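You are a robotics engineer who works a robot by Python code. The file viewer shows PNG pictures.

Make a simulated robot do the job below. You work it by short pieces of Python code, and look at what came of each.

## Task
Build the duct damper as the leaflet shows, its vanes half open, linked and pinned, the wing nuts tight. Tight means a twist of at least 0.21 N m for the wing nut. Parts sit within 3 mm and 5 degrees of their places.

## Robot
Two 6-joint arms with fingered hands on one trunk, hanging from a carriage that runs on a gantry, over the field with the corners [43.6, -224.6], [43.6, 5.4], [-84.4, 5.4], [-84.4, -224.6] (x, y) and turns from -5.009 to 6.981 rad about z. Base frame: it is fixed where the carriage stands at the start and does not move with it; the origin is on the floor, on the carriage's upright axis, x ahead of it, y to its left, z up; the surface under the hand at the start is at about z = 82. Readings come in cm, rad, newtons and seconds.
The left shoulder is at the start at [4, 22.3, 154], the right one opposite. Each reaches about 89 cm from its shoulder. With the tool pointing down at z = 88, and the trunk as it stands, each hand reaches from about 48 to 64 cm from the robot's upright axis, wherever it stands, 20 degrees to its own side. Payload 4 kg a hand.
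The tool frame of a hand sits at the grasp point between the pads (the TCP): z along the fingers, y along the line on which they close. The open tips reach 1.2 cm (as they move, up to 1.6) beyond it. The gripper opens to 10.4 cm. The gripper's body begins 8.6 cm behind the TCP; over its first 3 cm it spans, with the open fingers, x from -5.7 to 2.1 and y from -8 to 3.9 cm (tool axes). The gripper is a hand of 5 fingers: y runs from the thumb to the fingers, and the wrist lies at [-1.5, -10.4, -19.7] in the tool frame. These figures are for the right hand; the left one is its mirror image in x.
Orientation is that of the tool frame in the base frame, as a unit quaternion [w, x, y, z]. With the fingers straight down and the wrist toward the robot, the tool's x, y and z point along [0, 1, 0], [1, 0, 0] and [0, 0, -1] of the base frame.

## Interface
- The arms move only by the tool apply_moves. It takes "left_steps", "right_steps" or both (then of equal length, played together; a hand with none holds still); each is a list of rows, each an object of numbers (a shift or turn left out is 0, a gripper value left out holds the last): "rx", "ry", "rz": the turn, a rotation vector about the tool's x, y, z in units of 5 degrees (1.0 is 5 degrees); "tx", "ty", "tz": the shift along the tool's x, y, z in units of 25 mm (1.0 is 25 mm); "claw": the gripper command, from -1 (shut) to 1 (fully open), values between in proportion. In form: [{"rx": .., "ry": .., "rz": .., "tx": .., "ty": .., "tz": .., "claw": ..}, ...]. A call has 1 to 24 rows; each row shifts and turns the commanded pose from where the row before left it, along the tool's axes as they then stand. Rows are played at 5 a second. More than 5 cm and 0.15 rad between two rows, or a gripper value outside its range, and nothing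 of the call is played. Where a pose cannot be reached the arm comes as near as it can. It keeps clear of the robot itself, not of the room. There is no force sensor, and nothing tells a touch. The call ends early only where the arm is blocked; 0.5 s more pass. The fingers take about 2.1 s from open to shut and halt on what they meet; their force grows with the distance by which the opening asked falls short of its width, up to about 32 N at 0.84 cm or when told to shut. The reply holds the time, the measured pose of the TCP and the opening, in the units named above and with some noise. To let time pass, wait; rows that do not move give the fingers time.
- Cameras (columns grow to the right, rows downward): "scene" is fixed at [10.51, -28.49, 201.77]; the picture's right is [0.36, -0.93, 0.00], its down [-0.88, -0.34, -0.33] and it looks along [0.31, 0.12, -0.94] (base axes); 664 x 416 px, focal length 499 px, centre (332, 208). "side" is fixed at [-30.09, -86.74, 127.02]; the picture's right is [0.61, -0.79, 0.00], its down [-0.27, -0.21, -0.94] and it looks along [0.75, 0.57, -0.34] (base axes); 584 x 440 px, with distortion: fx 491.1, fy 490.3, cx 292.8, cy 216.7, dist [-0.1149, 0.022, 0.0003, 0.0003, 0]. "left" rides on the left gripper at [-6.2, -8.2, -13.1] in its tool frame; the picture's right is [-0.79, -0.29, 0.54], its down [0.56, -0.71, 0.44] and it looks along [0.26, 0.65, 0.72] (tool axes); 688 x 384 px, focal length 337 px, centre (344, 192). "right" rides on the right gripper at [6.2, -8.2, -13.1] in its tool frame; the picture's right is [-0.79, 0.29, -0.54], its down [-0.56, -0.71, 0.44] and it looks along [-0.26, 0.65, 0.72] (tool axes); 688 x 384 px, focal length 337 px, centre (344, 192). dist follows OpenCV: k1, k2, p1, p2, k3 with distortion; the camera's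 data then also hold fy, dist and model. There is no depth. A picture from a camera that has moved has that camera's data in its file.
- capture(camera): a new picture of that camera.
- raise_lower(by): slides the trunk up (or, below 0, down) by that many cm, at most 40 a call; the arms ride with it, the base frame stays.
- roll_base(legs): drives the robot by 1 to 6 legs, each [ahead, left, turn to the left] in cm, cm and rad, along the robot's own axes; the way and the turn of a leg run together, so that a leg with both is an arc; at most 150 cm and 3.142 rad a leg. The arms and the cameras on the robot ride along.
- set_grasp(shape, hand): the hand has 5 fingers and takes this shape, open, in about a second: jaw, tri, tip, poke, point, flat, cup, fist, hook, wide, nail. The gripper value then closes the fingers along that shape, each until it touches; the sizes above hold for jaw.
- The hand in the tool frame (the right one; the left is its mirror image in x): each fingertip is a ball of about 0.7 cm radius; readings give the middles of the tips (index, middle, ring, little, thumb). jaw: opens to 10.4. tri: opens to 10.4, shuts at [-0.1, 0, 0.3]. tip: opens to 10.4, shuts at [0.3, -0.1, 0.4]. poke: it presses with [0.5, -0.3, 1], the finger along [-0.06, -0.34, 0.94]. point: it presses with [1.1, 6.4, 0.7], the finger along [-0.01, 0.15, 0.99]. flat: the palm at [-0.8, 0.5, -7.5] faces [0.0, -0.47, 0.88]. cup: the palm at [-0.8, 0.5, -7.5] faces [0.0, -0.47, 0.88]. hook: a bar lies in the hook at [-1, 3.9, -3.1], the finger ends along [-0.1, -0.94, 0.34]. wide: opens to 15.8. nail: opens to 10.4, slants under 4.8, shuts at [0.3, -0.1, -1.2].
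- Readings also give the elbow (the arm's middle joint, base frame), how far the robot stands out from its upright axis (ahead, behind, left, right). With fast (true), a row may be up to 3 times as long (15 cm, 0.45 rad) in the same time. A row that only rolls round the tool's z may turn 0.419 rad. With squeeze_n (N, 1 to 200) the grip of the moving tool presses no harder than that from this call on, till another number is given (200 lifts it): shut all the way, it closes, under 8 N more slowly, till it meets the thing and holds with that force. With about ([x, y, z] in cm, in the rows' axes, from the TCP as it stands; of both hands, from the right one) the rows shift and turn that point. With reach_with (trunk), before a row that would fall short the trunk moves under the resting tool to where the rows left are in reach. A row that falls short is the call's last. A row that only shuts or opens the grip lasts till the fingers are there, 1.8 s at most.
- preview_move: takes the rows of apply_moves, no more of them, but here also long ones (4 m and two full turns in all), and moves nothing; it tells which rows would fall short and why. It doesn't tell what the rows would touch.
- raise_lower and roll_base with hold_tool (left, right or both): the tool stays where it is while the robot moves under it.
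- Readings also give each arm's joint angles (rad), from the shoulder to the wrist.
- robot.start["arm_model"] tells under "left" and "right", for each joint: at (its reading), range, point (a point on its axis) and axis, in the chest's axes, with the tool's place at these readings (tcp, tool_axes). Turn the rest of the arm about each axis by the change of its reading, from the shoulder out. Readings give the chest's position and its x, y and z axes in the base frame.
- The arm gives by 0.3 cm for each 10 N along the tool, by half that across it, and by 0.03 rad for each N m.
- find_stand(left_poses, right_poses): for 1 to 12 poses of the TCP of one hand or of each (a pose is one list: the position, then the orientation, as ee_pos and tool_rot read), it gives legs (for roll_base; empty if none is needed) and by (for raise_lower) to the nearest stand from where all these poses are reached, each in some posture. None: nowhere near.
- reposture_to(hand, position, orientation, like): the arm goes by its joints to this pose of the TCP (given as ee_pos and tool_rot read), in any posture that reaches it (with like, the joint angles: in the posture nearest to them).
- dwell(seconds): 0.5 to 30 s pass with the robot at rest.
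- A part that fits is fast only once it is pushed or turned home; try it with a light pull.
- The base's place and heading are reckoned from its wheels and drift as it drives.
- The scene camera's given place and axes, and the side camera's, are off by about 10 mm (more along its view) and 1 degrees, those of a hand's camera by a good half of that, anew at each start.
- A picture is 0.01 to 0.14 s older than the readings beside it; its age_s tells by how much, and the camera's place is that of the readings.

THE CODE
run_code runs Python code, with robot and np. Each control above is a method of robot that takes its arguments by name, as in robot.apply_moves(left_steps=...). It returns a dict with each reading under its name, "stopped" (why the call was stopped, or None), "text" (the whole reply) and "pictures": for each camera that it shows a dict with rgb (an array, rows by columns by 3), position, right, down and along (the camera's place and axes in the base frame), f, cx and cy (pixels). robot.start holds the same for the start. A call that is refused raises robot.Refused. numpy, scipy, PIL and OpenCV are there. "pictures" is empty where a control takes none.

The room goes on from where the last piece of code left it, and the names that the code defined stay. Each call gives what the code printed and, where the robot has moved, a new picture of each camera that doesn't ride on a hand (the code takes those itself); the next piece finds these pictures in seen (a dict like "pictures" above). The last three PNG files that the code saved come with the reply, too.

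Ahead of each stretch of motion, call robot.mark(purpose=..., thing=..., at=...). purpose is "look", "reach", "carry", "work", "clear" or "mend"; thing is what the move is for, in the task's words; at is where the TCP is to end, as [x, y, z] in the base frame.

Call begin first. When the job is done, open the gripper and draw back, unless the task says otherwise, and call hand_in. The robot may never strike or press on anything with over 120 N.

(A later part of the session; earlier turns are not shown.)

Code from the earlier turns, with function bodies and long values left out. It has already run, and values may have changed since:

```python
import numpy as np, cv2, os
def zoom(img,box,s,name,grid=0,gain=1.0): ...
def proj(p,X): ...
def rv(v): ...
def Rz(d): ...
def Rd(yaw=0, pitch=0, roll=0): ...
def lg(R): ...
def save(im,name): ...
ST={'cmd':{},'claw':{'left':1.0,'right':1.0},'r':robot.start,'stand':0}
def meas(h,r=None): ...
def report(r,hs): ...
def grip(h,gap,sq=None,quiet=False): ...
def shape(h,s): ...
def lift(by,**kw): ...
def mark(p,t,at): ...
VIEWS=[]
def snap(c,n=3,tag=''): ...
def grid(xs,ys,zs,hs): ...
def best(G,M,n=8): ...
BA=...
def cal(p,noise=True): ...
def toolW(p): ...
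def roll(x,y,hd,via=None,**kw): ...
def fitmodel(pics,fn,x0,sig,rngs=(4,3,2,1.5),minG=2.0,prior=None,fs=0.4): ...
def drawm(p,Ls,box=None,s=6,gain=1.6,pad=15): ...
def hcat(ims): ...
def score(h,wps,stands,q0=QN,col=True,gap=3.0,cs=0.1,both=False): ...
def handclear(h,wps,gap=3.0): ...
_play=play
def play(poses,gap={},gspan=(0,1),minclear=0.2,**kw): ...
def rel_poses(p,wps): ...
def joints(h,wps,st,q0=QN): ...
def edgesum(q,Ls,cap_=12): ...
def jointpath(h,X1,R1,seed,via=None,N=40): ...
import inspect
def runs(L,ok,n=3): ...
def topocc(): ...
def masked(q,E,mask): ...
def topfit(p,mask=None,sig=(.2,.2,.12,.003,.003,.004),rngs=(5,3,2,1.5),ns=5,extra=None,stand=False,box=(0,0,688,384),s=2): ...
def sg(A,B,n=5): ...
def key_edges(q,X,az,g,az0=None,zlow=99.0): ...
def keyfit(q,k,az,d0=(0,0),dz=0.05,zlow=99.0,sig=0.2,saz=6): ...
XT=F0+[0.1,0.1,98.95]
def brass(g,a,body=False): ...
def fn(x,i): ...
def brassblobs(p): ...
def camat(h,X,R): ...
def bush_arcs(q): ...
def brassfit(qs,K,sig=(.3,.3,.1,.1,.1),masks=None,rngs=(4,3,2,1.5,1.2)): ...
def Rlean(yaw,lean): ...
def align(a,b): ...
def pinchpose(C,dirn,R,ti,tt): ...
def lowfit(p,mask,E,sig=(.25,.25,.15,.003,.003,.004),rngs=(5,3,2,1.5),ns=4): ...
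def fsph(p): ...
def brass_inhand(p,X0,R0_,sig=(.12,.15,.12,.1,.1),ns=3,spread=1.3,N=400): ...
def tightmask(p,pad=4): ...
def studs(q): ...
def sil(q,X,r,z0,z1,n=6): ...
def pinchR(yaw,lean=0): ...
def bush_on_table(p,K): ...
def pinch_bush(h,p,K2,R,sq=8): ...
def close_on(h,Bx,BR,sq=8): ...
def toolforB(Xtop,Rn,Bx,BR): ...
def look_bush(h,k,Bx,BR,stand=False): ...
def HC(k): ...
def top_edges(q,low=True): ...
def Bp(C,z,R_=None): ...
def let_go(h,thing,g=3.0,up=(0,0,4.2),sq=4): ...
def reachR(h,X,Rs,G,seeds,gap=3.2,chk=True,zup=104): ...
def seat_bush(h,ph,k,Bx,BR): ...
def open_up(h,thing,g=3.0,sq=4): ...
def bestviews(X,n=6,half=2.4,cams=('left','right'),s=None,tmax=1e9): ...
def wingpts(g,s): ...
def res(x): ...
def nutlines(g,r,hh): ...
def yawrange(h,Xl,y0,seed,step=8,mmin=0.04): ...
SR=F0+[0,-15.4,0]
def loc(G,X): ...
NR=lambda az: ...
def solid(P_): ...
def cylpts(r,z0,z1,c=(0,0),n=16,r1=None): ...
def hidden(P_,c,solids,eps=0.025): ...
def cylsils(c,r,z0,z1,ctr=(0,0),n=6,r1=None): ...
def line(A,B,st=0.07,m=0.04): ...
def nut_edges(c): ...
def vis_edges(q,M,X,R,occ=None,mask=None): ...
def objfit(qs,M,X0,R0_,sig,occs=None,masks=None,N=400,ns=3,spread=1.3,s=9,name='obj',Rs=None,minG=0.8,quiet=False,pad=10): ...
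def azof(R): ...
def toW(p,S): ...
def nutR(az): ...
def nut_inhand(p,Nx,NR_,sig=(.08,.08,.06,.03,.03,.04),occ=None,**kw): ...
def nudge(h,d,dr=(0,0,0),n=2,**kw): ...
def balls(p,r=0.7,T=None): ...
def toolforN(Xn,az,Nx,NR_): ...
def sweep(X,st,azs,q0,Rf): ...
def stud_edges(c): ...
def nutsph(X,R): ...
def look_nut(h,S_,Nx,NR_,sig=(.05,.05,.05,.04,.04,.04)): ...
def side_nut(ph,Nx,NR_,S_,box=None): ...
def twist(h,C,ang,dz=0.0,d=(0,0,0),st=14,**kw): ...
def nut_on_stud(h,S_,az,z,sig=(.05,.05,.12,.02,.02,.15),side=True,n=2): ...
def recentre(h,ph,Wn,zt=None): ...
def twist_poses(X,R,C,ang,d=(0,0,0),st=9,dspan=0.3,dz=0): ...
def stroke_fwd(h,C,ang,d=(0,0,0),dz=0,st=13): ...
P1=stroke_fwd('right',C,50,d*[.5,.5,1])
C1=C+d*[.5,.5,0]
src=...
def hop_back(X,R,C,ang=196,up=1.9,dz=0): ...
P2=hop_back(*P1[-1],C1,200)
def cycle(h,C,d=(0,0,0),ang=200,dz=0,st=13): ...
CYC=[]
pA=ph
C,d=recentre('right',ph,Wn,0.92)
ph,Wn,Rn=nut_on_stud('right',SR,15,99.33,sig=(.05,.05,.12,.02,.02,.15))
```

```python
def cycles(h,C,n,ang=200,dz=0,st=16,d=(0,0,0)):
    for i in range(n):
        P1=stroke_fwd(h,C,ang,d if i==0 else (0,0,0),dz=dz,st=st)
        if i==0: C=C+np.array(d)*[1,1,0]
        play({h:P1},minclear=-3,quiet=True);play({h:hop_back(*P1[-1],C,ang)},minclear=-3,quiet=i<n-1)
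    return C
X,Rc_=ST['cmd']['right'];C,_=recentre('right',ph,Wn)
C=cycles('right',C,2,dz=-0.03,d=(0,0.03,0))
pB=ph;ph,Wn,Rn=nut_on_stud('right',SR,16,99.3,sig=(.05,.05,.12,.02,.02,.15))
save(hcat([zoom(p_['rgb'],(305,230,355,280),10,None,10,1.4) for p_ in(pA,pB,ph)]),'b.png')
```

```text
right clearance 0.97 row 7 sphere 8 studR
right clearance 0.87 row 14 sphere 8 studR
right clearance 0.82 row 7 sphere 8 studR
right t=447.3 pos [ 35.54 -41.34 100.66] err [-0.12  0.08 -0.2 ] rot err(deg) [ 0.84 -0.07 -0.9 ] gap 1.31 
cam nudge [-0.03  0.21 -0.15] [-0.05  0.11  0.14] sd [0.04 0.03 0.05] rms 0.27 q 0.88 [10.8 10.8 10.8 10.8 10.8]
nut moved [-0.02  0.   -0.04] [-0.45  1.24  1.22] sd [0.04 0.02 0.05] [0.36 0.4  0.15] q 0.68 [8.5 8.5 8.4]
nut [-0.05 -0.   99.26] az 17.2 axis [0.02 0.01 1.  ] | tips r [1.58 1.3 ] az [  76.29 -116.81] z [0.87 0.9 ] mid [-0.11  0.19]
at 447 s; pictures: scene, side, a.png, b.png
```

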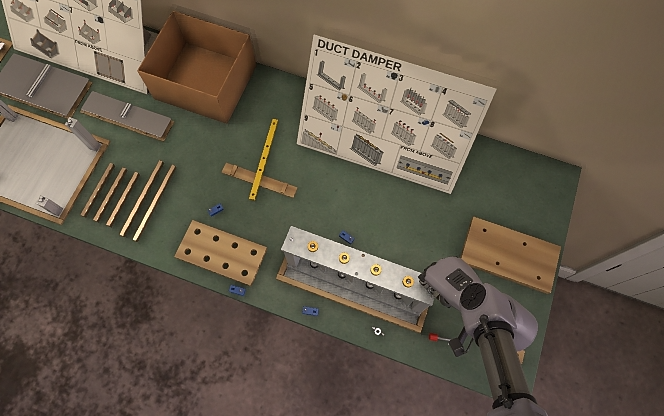

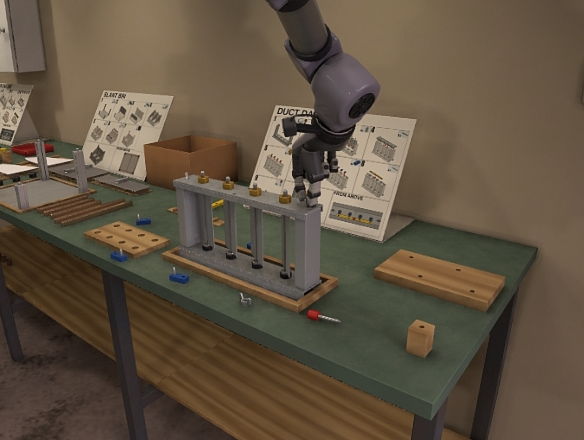

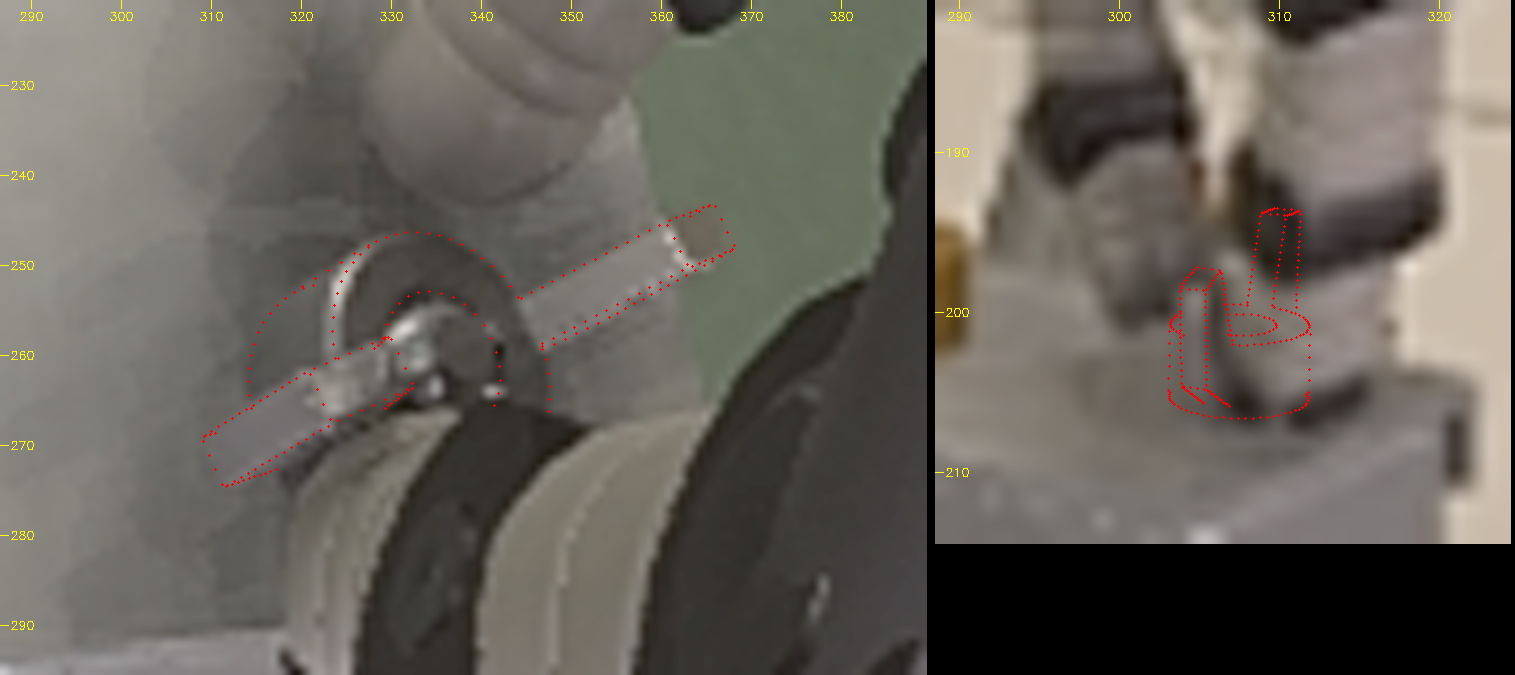

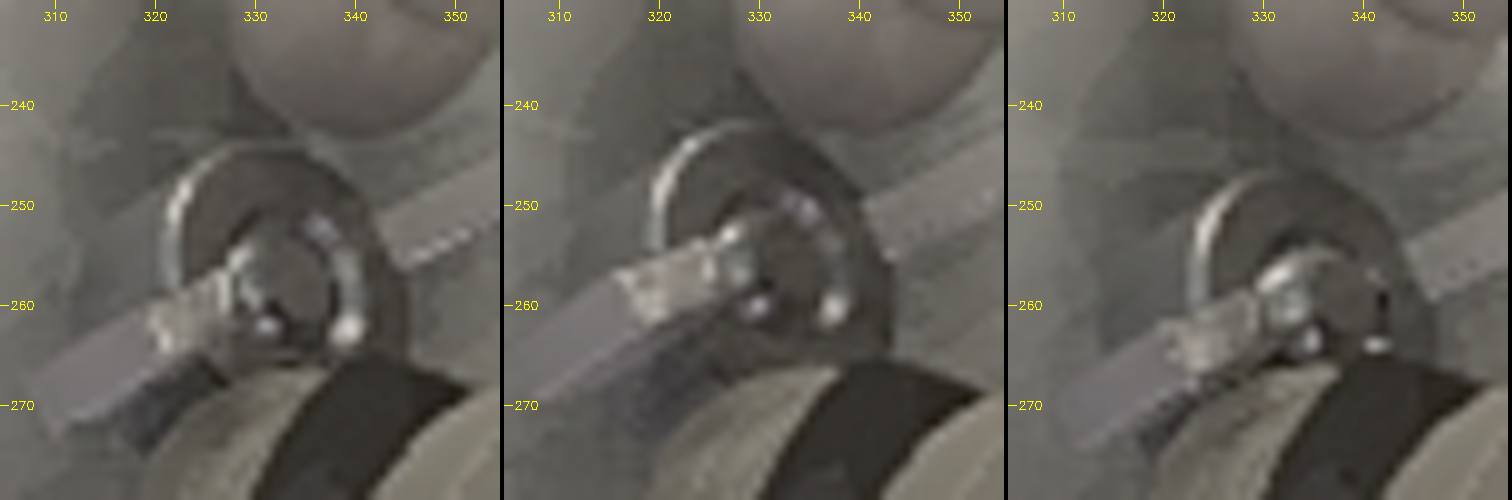

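```python
src='''
def orbit(h,ph,Wn,tip,a0,ang,r=1.56,zt=1.2,st=30,dz=0,lead=()):
    """circle the fingertip (tool point) clockwise about the nut's axis, the hand not turning"""
    Xw,Rw=toolW(ph);n=int(np.ceil(ang/st))+1;w=np.ones(n);w[0]=.6;w[-1]=.4;s=np.cumsum(w)/w.sum()
    pt=lambda a,rr,z:(Wn+[rr*np.cos(np.radians(a)),rr*np.sin(np.radians(a)),z]-Rw@tip,Rw)
    rr=[r]*n;rr[0]=rr[-1]=r-0.08
    return rel_poses(ph,[pt(*l) for l in lead]+[pt(a0-ang*t,q_,zt+dz*t) for t,q_ in zip(s,rr)])
'''
open('lib20.py','a').write(src);exec(compile(src,'lib20h.py','exec'))
NH=[(0,99.39),(49,99.35),(97,99.39),(279,99.37),(639,99.26)];turned=639;naz=17.2
grip('right',4.2);tip=np.array(ST['r']['right_fingertips'][0])
P_=orbit('right',ph,Wn*[1,1,0]+[0,0,99.26],tip,66,16+540,lead=[(72,2.1,1.1),(68,1.55,1.2)],dz=-0.12)
print(len(P_));play({'right':P_},minclear=-3)
ph,Wn,Rn=nut_on_stud('right',SR,17,99.11,sig=(.05,.05,.1,.02,.02,.25))
```

```text
right t=448.5 pos [ 35.54 -41.34 100.65] err [-0.12  0.08 -0.21] rot err(deg) [ 0.66  0.21 -0.32] gap 3.83 
tips [[0.8, 2.64, 0.41], [-1.07, -0.34, -4.69], [-2.6, -0.71, -5.55], [-4.16, -1.02, -6.28], [-0.04, -2.92, 0.31]]
22
right clearance 0.45 row 11 sphere 4 studR
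right t=453.3 pos [ 33.57 -45.49 100.85] err [-0.05 -0.24 -0.04] rot err(deg) [ 0.54  0.14 -0.79] gap 4.12 
cam nudge [-0.04  0.06  0.06] [-0.    0.1   0.09] sd [0.05 0.04 0.07] rms 0.30 q 0.83 [10.4 10.4 10.4 10.4 10.4]
nut moved [-0.   -0.02 -0.02] [-0.01 -0.28  7.12] sd [0.04 0.03 0.04] [0.65 0.58 0.5 ] q 0.70 [8.7 8.7 8.7]
nut [ 0.   -0.02 99.09] az 24.1 axis [-0. -0.  1.] | tips r [1.73 7.34] az [-121.37 -116.5 ] z [1.39 1.17] mid [-2.09 -4.02]
at 453 s; pictures: scene, side, a.png
```

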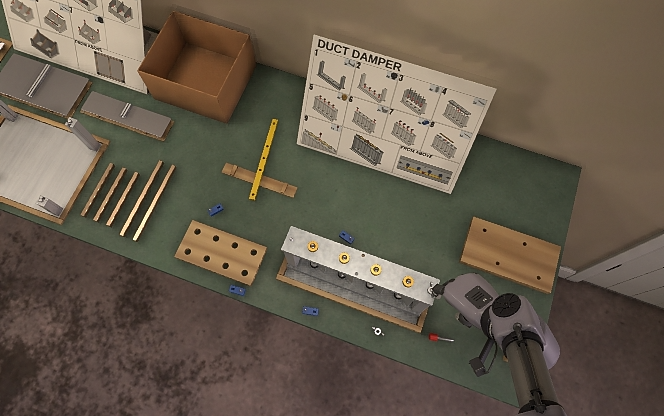

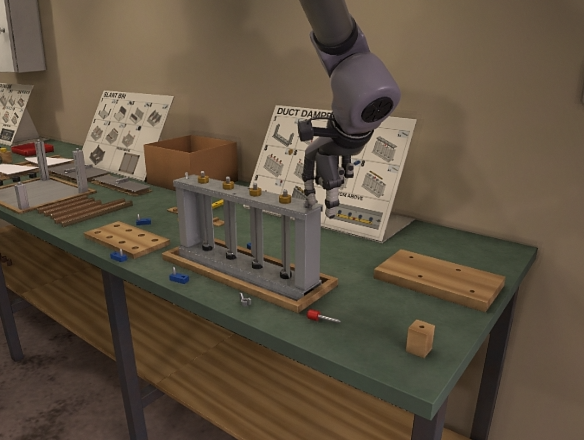

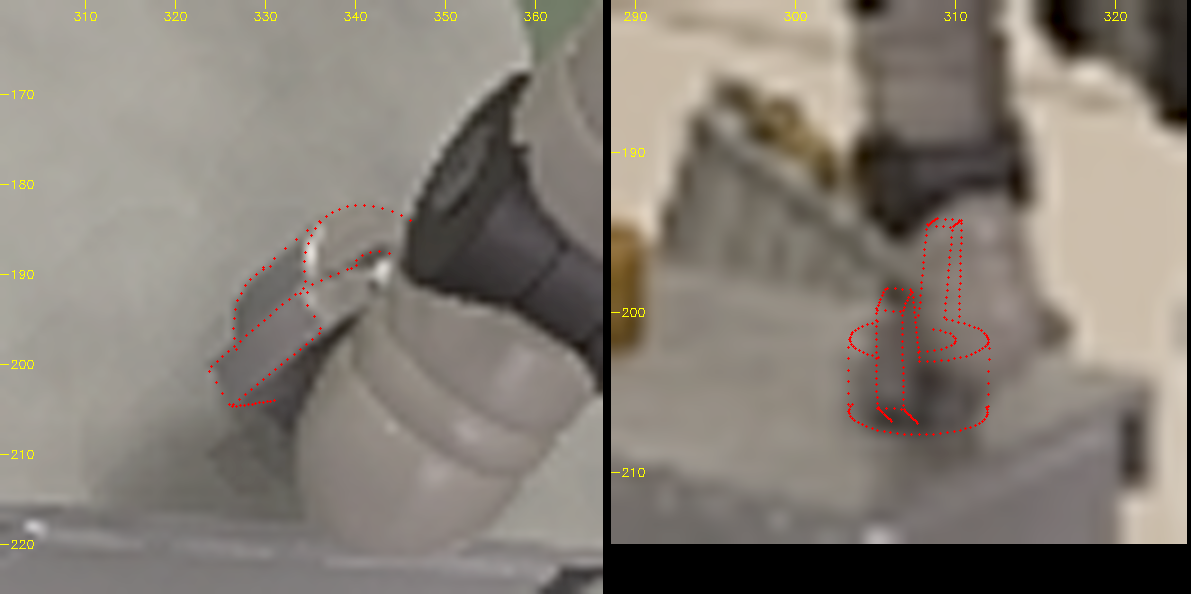

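```python
turned+=533;NH.append((turned,Wn[2]))
tip=np.array(ST['r']['right_fingertips'][0])
P_=orbit('right',ph,Wn*[1,1,0]+[0,0,99.1],tip,-125,190,r=1.5,dz=-0.1)
Xw,Rw=toolW(ph);m=np.array([0.37,-0.05,0.34])
Pe=rel_poses(ph,[(Wn*[1,1,0]+[0,0,99.05+0.95]-Rw@m,Rw)])[0]
play({'right':P_},minclear=-3,quiet=True)
p_=snap('right',1);save(zoom(p_['rgb'],(300,170,400,270),8,None,10,1.4),'b.png')
ph,Wn,Rn=nut_on_stud('right',SR,14,99.05,sig=(.05,.05,.1,.02,.02,.25))
```

```text
right clearance 0.18 row 2 sphere 4 studR
cam nudge [ 0.06 -0.04 -0.04] [-0.16  0.15  0.04] sd [0.04 0.03 0.06] rms 0.30 q 0.84 [11.1 11.1 11.1 11.1 11. ]
nut moved [-0.    0.05  0.05] [-2.57  0.86 19.79] sd [0.03 0.02 0.04] [0.42 0.46 0.23] q 0.46 [6.  5.9 5.7]
nut [-0.01 -0.   99.1 ] az 33.8 axis [0.01 0.05 1.  ] | tips r [1.5  4.32] az [  56.61 -111.78] z [1.01 0.92] mid [-0.39 -1.38]
at 455 s; pictures: scene, side, b.png, a.png
```

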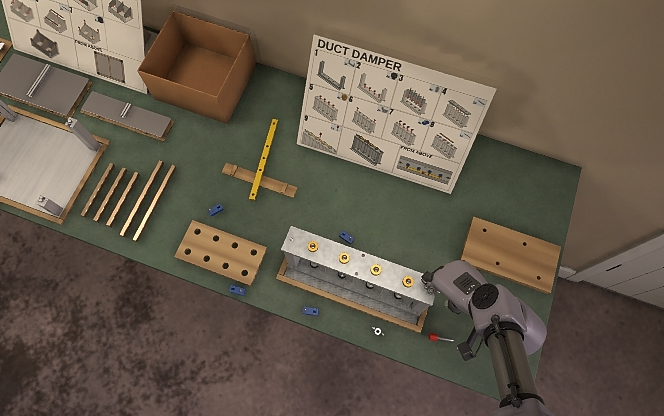

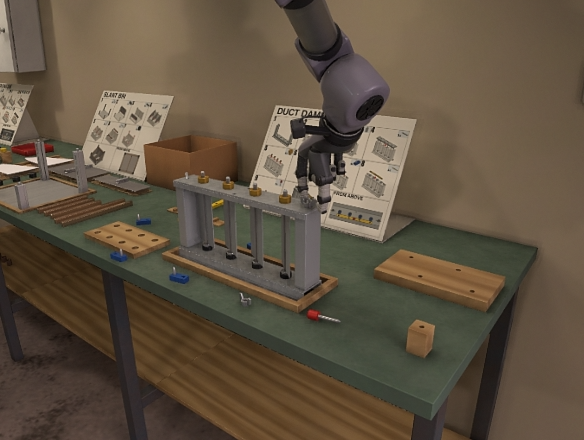

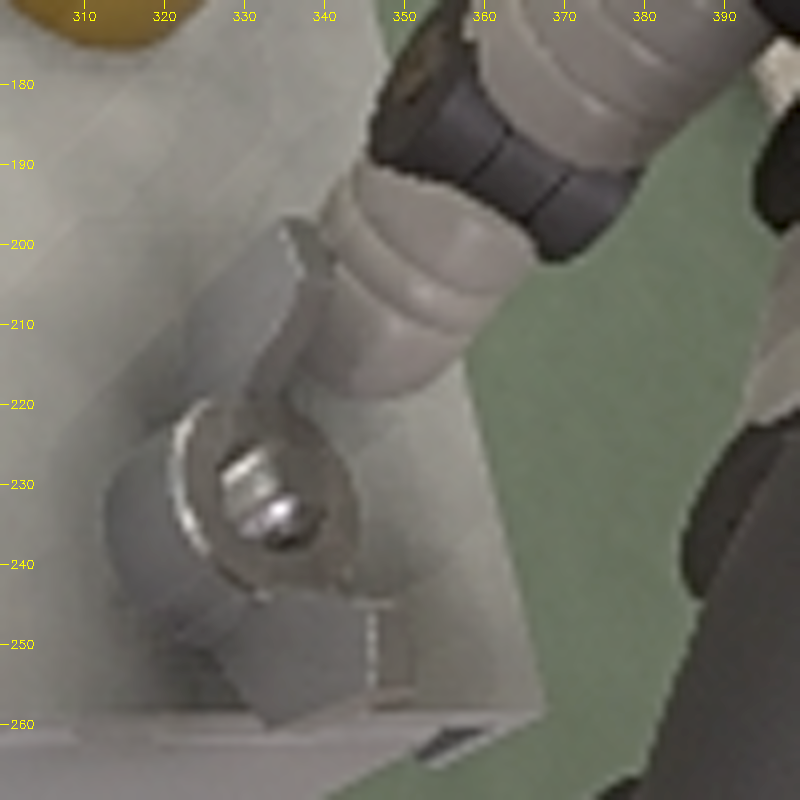

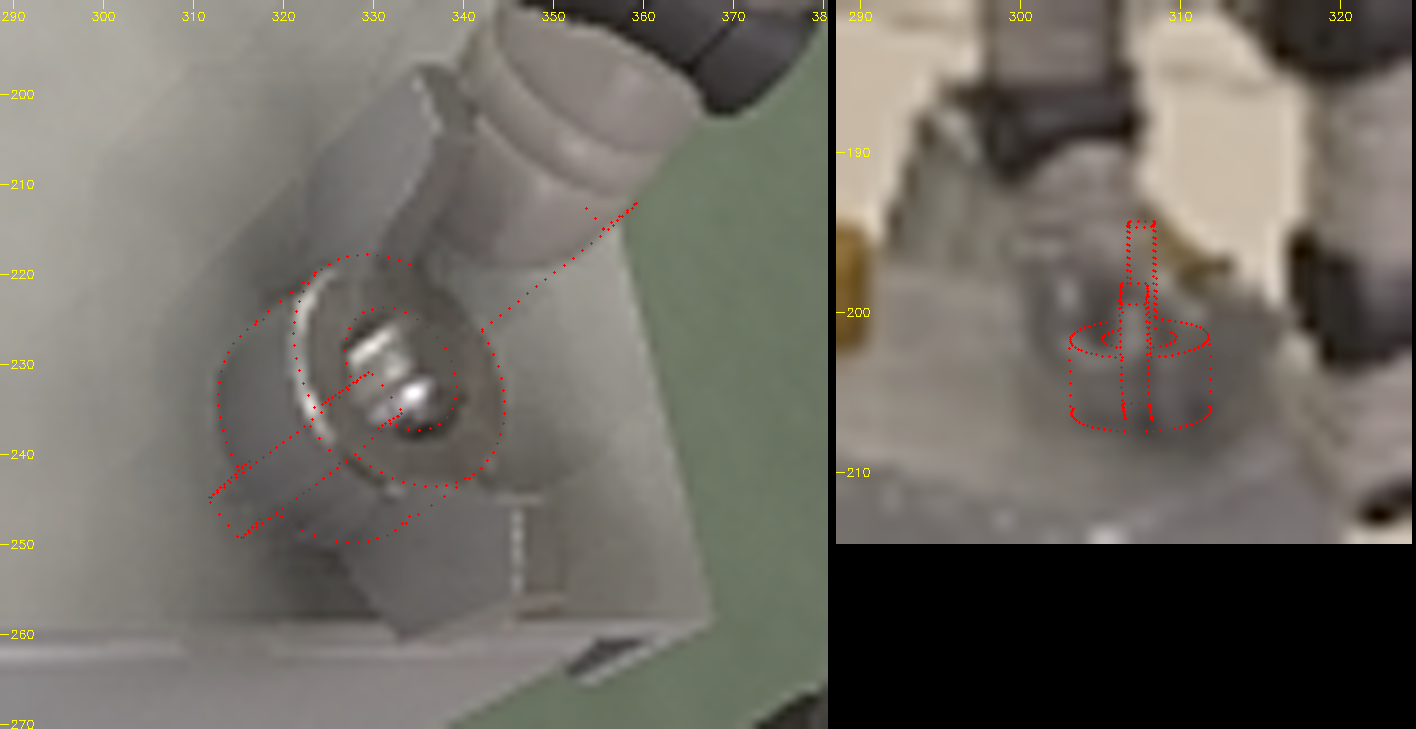

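```python
ph,Wn,Rn=nut_on_stud('right',SR,85,99.05,sig=(.05,.05,.1,.01,.01,.25))
sc=snap('scene',4);scA=[v for v in VIEWS if v['cam']=='scene' and 405<v['t']<412][-1]
def chan_scene(sc,x1=395):
    q=cal(sc);m=np.zeros(sc['rgb'].shape[:2],bool);m[:,x1:]=True;E=masked(q,top_edges(q),m)
    fn=lambda x,k:[(L-XT)@rv([0,0,x[2]]).T+XT+[x[0],x[1],0] for L in E]
    x,sd,e=fitmodel([q],fn,np.zeros(3),[.3,.3,.01],rngs=(3,2,1.5,1.2),minG=1.5);print('channel in scene',x[:2].round(3),np.degrees(x[2]).round(2),sd[:2].round(3),'rms %.2f'%e);return x
chan_scene(scA,420);chan_scene(sc,420)
sd_=snap('side',5);sdA=[v for v in VIEWS if v['cam']=='side' and 384<v['t']<390][-1]
save(hcat([zoom(v['rgb'],(270,185,345,315),8,None,10,1.3) for v in(sdA,sd_)]),'b.png')
```

```text
cam nudge [ 0.06 -0.04 -0.04] [-0.17  0.14  0.04] sd [0.04 0.03 0.06] rms 0.30 q 0.84 [11. 11. 11. 11. 11.]
nut moved [-0.02 -0.02  0.08] [-0.51  0.95  3.22] sd [0.03 0.02 0.04] [0.32 0.38 0.37] q 0.63 [7.6 7.5 7.5]
nut [-0.04 -0.03 99.13] az 88.2 axis [0.02 0.01 1.  ] | tips r [1.54 4.29] az [  56.24 -111.56] z [0.98 0.89] mid [-0.36 -1.36]
channel in scene [0.09 0.01] -0.13 [0.01 0.02] rms 0.29
channel in scene [0.09 0.02] -0.14 [0.01 0.02] rms 0.30
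at 455 s; pictures: a.png, b.png
```

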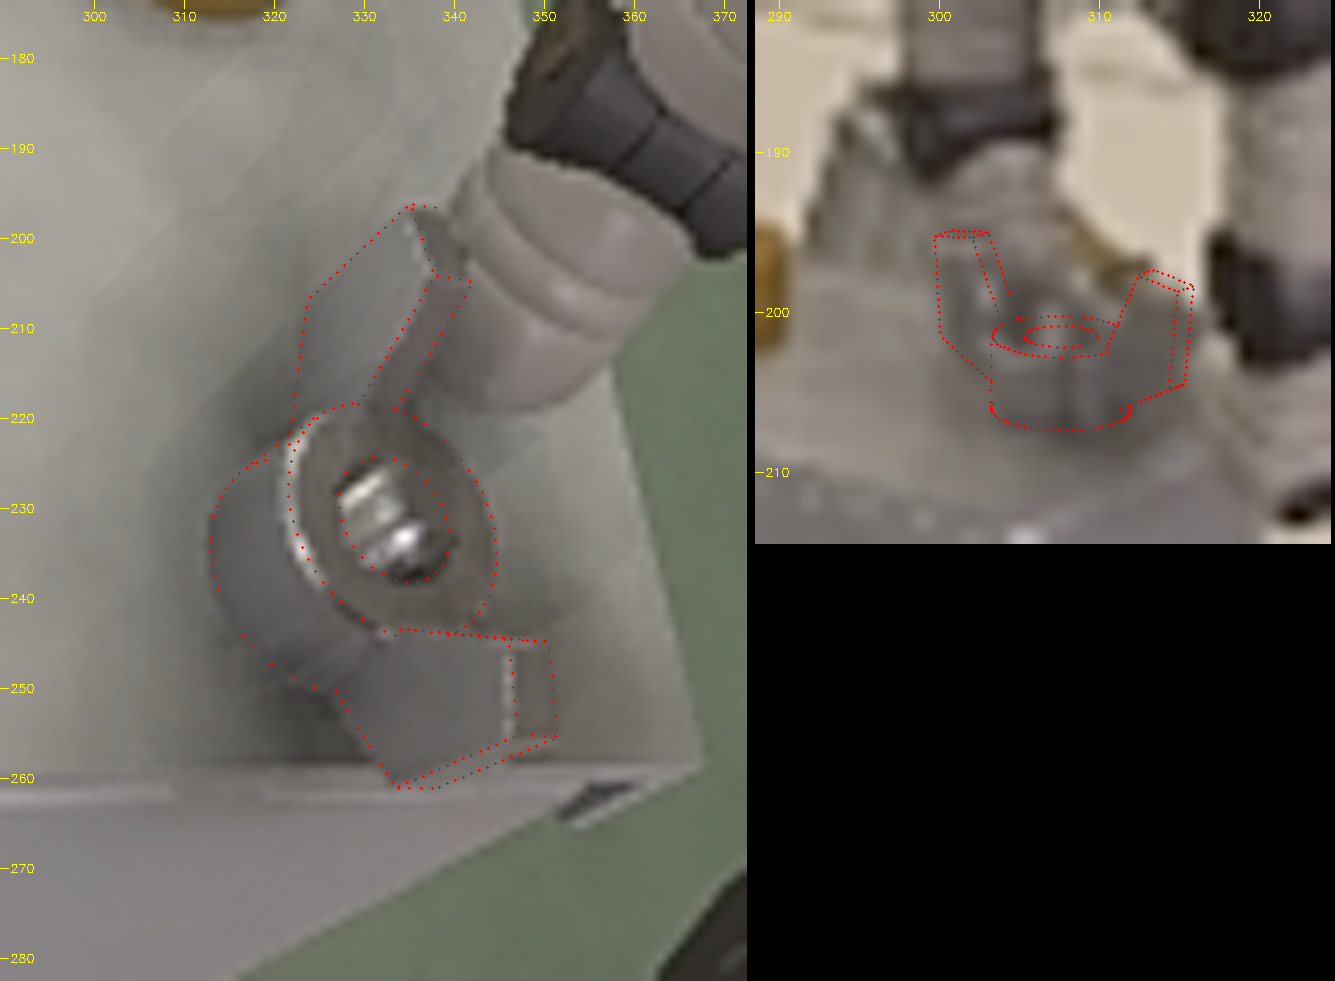

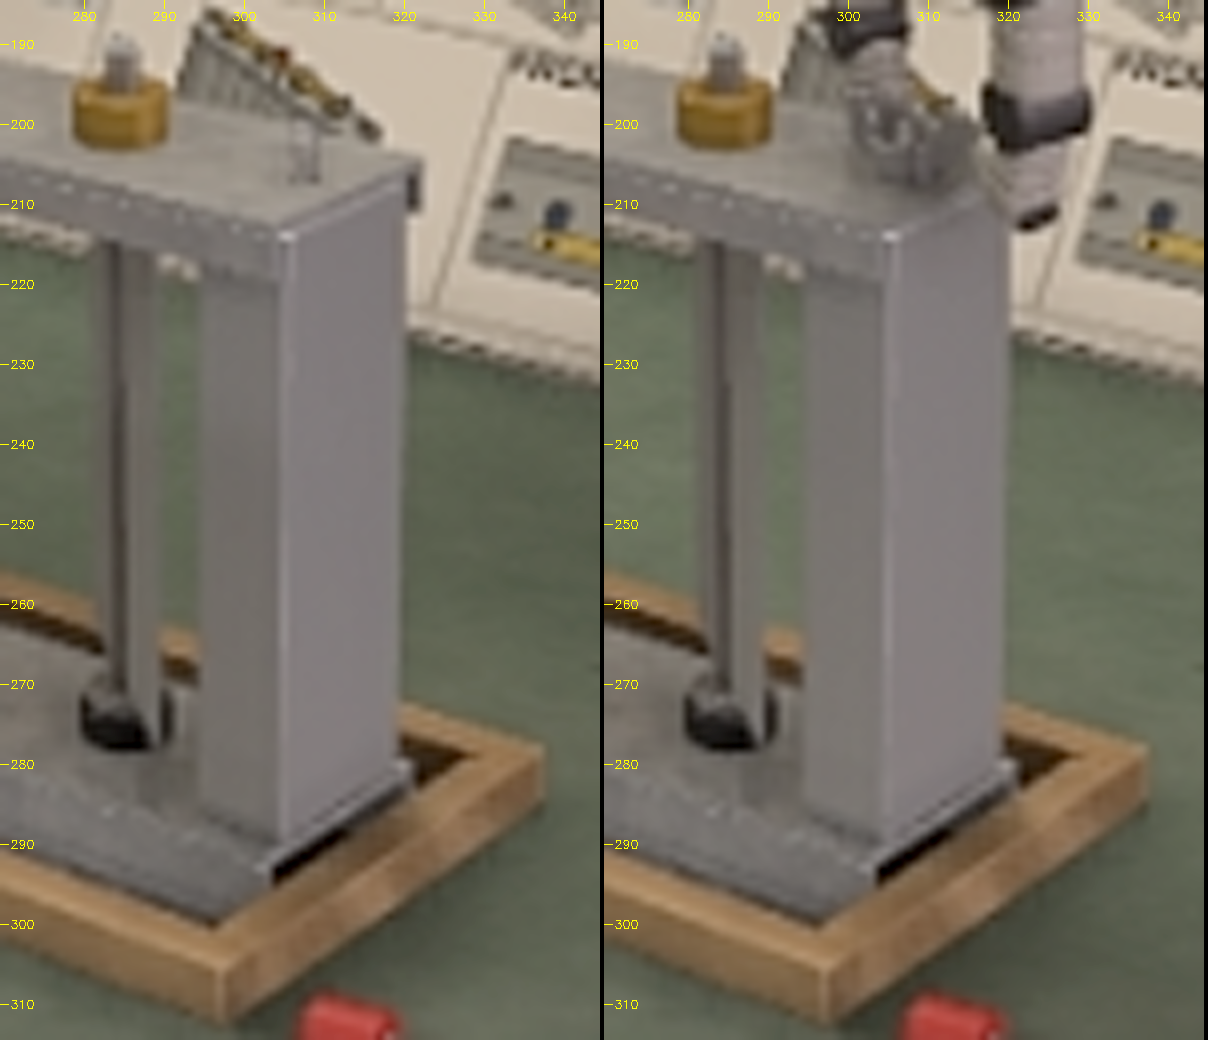

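```python
turned+=116;NH.append((turned,Wn[2]))
tip=np.array(ST['r']['right_fingertips'][0])
P_=orbit('right',ph,SR+[-0.06,0.1,99.08],tip,52,360,r=1.46,zt=1.15,dz=-0.12)
play({'right':P_},minclear=-3,quiet=True)
ph,Wn,Rn=nut_on_stud('right',SR,25,99.03,sig=(.05,.05,.1,.01,.01,.25))
```

```text
right clearance 0.17 row 8 sphere 4 studR
cam nudge [ 0.2  -0.1   0.03] [-0.07 -0.02  0.05] sd [0.06 0.07 0.07] rms 0.35 q 0.32 [3.6 3.6 3.6 3.5 3.3]
nut moved [ 0.06 -0.    0.15] [ 0.01 -0.34 19.19] sd [0.04 0.02 0.05] [0.41 0.46 0.27] q 0.18 [2.4 2.2 2.2]
nut [ 0.07  0.   99.18] az 44.2 axis [-0.01 -0.    1.  ] | tips r [0.6  5.09] az [ -54.89 -107.82] z [1.84 1.45] mid [-0.61 -2.67]
at 459 s; pictures: scene, side, a.png
```

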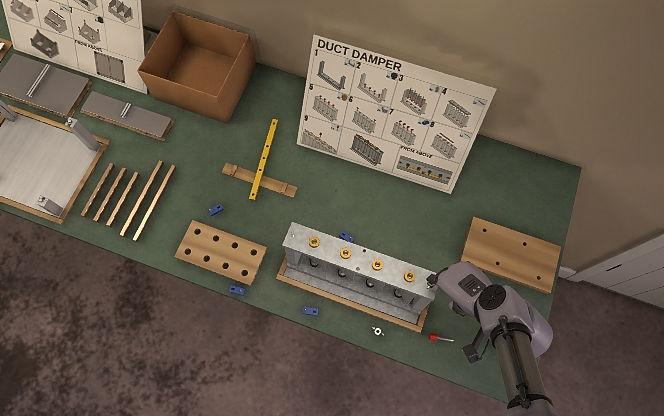

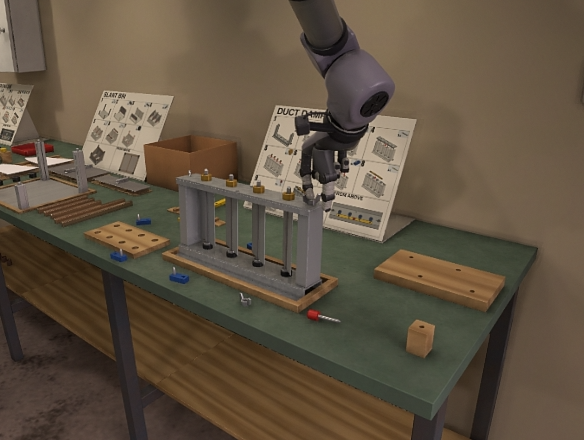

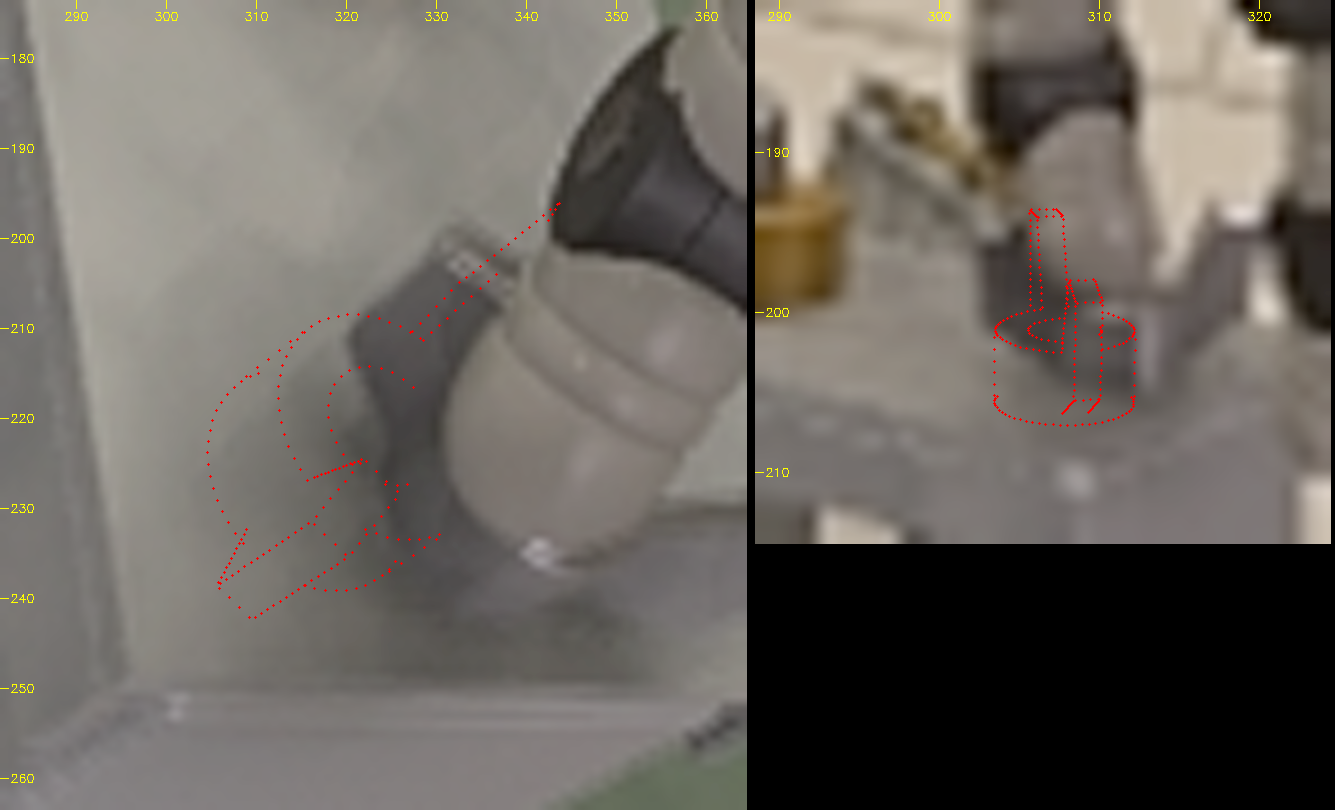

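```python
r=ST['r'];print(r['right_fingertips'],r['right_finger_gap'],r['stopped']);report(r,['right']);print(ST['cmd']['right'][0])
sc=snap('scene',3);sd_=snap('side',3)
qsc,qsd=cal(sc),cal(sd_)
m=np.zeros(sc['rgb'].shape[:2],bool);m[:,425:]=True;m2=np.zeros(sd_['rgb'].shape[:2],bool);m2[:207,296:]=True
E=[masked(qsc,top_edges(qsc),m),masked(qsd,top_edges(qsd),m2)];piv=np.array([40.3,-26.06,82.2])
best_=None
for t0 in (0.04,0.06,0.08):
    fn=lambda x,k:[(L-piv)@rv(x[3:]).T+piv+x[:3] for L in E[k]]
    x,sd,e=fitmodel([qsc,qsd],fn,[0,0,0,0,t0,0],[.15,.15,.03,.01,.05,.02],rngs=(3,2,1.5,1.2),minG=1.5);s_=edgesum(qsc,fn(x,0))+edgesum(qsd,fn(x,1))
    print(x[:3].round(2),np.degrees(x[3:]).round(2),s_)
    if best_ is None or s_>best_[0]: best_=(s_,x)
x=best_[1];print('stud top moved by',((SR+[0,0,100]-piv)@rv(x[3:]).T+piv+x[:3]-SR-[0,0,100]).round(2))
save(hcat([drawm(qsd,fn(x,1),(160,160,345,320),5,1.3)]),'a.png');save(zoom(ph['rgb'],(200,100,450,330),4,None,20,1.3),'b.png')
BA['view'].pop(ph['id'],None);Xw,Rw=toolW(ph);print('index at',Xw+Rw@ph['tips'][0]-SR)
```

```text
[[0.74, 1.78, 0.19], [-1.07, -0.34, -4.69], [-2.6, -0.71, -5.55], [-4.16, -1.02, -6.28], [-0.04, -2.92, 0.31]] 3.53 None
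right t=458.4 pos [ 35.11 -43.47 100.97] err [-0.39 -0.64  0.36] rot err(deg) [ 0.73  0.43 -0.31] gap 3.53 
[ 35.5  -42.83 100.61]
[0.09 0.11 0.01] [0.03 3.27 0.24] 20.61822835248964
[0.09 0.11 0.01] [0.03 3.29 0.24] 20.623177169448923
[0.08 0.11 0.01] [0.03 3.3  0.24] 20.62437995989911
stud top moved by [1.18 0.08 0.25]
index at [  0.22  -0.39 100.99]
at 459 s; pictures: a.png, b.png
```

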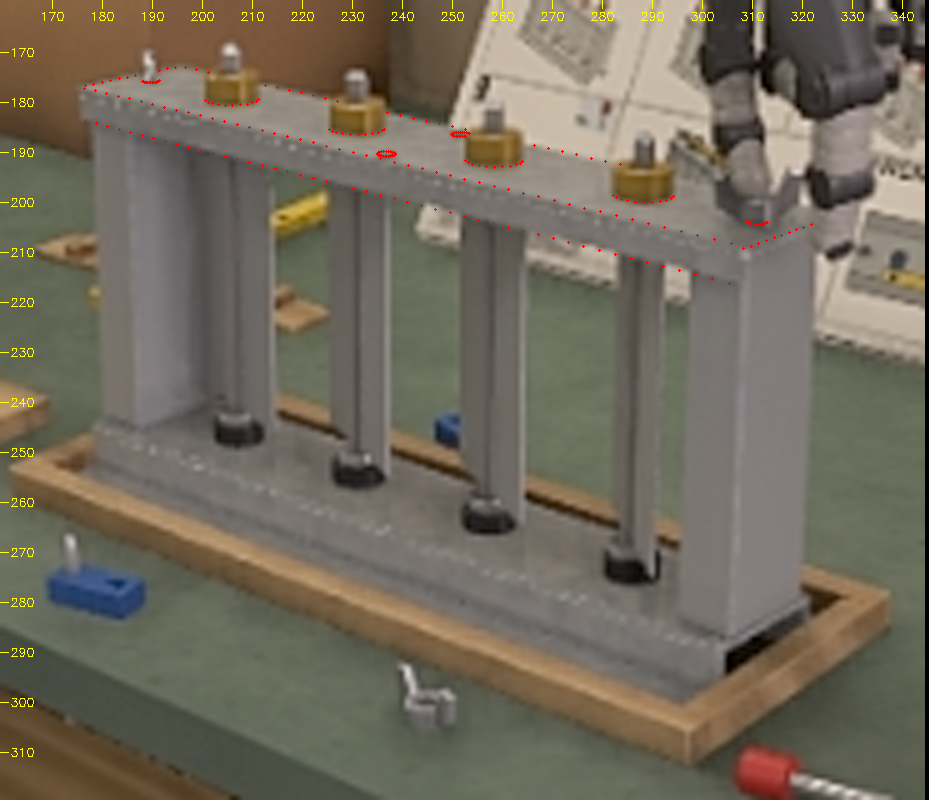

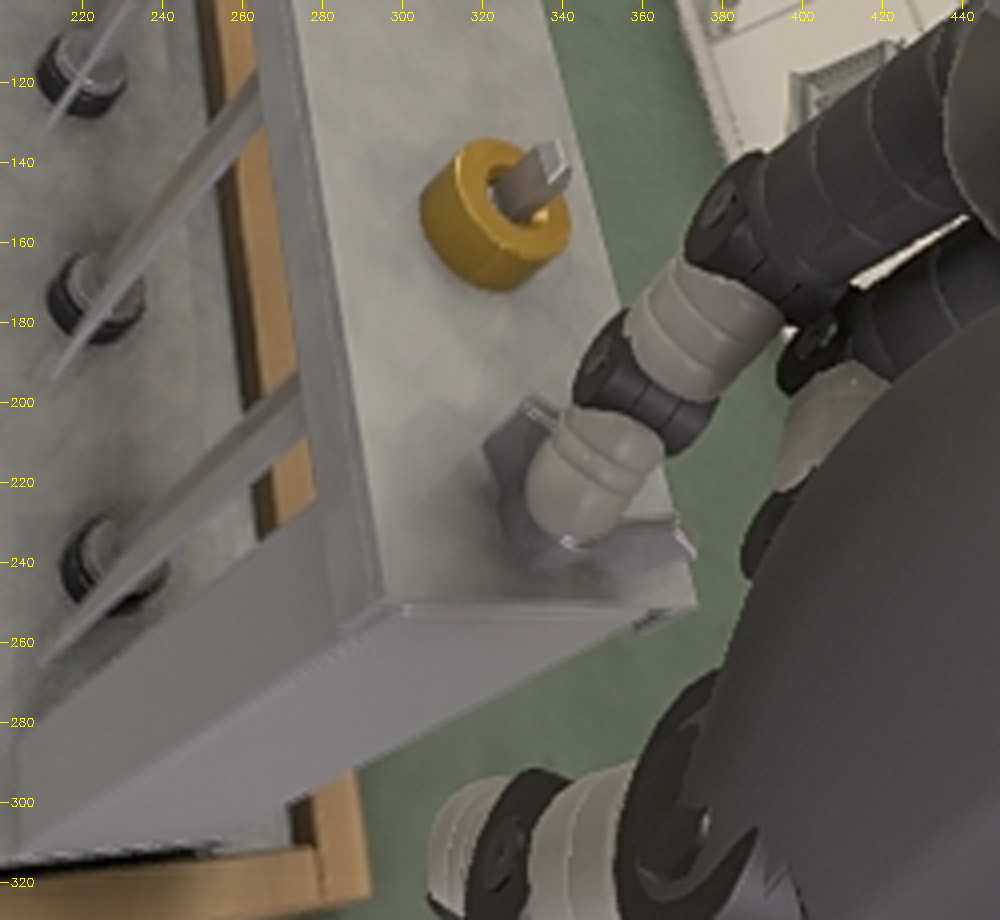

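```python
import inspect, os
import re
allsrc={i:open(f'lib{i}.py').read() for i in range(1,21)}
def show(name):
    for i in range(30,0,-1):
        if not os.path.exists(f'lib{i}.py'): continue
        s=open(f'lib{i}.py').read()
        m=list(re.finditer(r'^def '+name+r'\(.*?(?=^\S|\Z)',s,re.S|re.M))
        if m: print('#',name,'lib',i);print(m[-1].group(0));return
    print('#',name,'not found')
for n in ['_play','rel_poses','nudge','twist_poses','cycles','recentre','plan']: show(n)
ph=snap('right',2);sd=snap('side',3);sc=snap('scene',3)
save(ph['rgb'],'a.png');
qsd=cal(sd);u=proj(qsd,SR+[0,0,100.3]).astype(int);print(u)
save(zoom(sd['rgb'],(u[0]-50,u[1]-50,u[0]+50,u[1]+100),6,None,10,1.3),'b.png')
print(ST['cmd']['right'],meas('right'))
```

```text
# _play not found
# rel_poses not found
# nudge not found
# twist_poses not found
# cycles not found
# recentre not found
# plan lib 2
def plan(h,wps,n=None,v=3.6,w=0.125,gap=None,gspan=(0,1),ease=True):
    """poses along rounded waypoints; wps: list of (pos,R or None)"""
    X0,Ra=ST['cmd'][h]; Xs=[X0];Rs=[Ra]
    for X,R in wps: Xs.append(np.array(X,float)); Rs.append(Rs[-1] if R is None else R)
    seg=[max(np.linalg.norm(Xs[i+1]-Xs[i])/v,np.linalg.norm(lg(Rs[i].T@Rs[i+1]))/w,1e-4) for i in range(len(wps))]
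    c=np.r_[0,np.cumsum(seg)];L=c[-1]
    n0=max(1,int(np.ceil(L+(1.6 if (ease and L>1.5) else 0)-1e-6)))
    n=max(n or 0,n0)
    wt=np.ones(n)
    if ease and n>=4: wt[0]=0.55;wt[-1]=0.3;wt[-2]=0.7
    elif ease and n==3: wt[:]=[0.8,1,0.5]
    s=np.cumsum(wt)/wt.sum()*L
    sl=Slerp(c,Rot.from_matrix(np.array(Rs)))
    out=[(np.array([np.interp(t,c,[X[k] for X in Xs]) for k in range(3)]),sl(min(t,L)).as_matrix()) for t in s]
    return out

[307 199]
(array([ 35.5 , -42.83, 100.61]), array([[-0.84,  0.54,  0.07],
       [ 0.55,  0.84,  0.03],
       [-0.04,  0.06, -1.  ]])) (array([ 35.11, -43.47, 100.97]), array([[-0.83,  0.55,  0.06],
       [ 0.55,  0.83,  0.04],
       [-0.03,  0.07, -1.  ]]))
at 459 s; pictures: a.png, b.png
```

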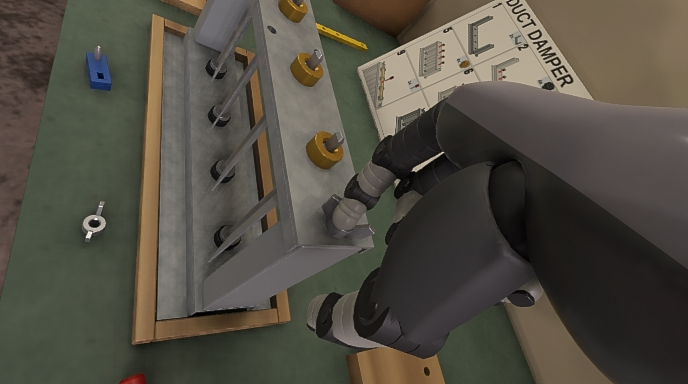

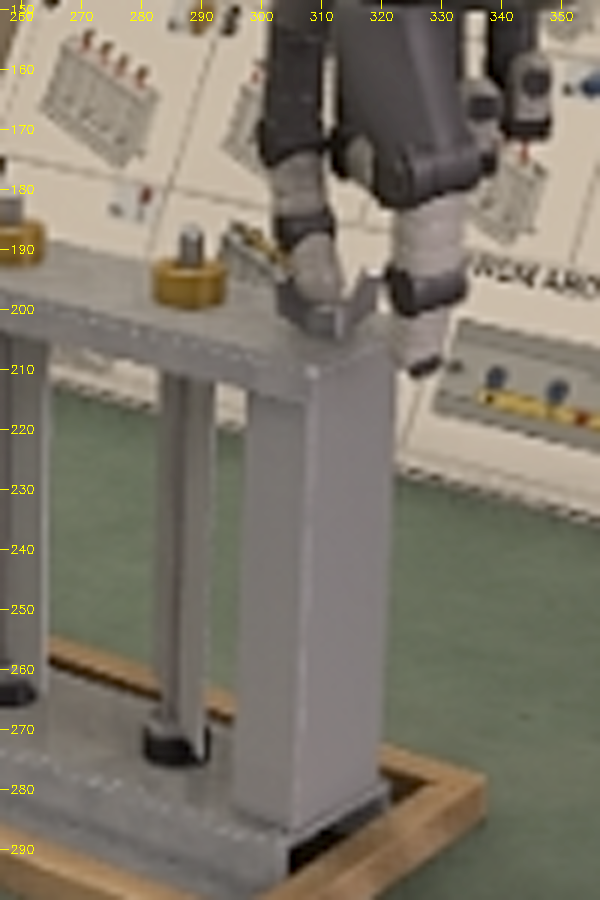

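```python
import dis
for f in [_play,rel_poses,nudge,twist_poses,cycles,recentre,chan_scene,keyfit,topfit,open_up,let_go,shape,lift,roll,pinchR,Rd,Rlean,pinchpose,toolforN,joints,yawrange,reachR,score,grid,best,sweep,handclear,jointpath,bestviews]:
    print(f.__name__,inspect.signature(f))
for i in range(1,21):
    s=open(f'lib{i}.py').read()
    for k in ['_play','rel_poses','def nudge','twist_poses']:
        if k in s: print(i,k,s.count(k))
print(zoom(ph['rgb'],(310,180,390,260),8,None,10,1.3).shape)
save(zoom(ph['rgb'],(290,170,400,270),8,None,10,1.5),'a.png')
```

```text
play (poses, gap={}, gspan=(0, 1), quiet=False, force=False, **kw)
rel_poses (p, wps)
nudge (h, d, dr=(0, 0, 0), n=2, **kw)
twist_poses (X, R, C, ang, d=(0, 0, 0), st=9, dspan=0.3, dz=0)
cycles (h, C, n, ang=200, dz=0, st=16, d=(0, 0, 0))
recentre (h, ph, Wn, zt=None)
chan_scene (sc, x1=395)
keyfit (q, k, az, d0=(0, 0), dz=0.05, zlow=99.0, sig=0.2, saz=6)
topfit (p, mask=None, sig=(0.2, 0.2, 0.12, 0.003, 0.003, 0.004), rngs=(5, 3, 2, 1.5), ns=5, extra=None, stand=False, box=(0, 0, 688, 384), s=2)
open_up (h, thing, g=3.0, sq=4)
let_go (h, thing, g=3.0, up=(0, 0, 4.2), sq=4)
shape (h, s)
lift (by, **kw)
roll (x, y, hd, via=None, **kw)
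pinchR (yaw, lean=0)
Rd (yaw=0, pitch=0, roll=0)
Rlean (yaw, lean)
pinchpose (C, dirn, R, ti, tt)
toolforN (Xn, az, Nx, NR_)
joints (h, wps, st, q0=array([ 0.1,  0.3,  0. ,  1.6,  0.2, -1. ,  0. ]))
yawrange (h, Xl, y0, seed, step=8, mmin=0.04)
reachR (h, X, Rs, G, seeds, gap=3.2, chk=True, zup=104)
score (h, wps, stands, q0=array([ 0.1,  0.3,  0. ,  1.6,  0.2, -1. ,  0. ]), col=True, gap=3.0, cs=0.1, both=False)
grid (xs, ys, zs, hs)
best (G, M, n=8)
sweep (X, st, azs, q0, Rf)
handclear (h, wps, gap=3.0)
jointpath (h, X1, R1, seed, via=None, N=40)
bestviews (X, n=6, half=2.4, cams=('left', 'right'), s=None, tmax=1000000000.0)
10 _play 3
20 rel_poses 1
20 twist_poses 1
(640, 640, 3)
at 459 s; pictures: a.png
```

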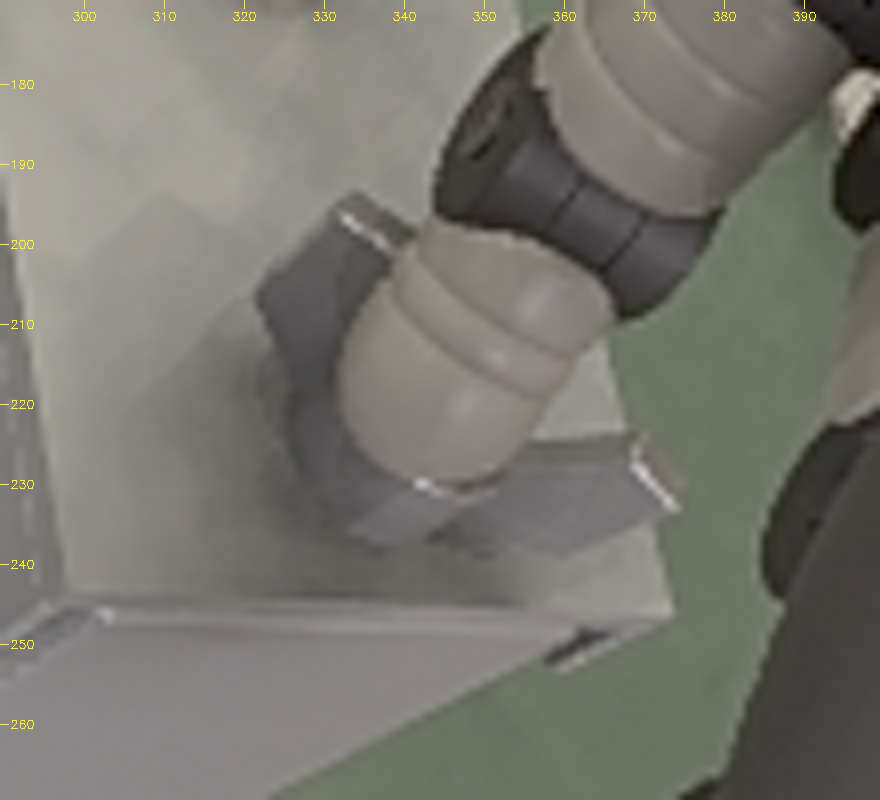

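```python
X,R=ST['cmd']['right']
D=[(-.15,-.25,0),(-.35,-.55,0),(-.55,-.85,0),(-.75,-1.05,0),(-.95,-1.18,0),(-1.15,-1.26,0),(-1.35,-1.32,.02),(-1.55,-1.36,.05),(-1.75,-1.39,.12),(-1.92,-1.41,.22),(-2.05,-1.41,.35)]
mark('mend','damper frame',X+D[-1])
r=play({'right':[(X+np.array(d),R) for d in D]},minclear=-5)
print(r['right_fingertips'])
ph=snap('right',2);sd=snap('side',3)
save(hcat([zoom(ph['rgb'],(290,170,420,290),6,None,10,1.5),zoom(sd['rgb'],(270,170,350,300),5,None,10,1.3)]),'a.png')
save(topfit(ph,tightmask(ph,7),extra=studs),'b.png')
```

```text
right clearance 0.02 row 3 sphere 0 studR
right t=461.6 pos [ 33.32 -45.01 100.96] err [-0.13 -0.77 -0.  ] rot err(deg) [ 0.18  0.13 -0.92] gap 4.89 
[[0.83, 3.42, 0.49], [-1.07, -0.34, -4.69], [-2.6, -0.71, -5.55], [-4.16, -1.02, -6.28], [-0.04, -2.92, 0.31]]
cam nudge [-0.22  0.1  -0.06] [ 0.    0.13 -0.19] sd [0.05 0.05 0.07] rms 0.25 q 0.90 [10.8 10.8 10.8 10.8  4.2]
at 462 s; pictures: scene, side, a.png, b.png
```

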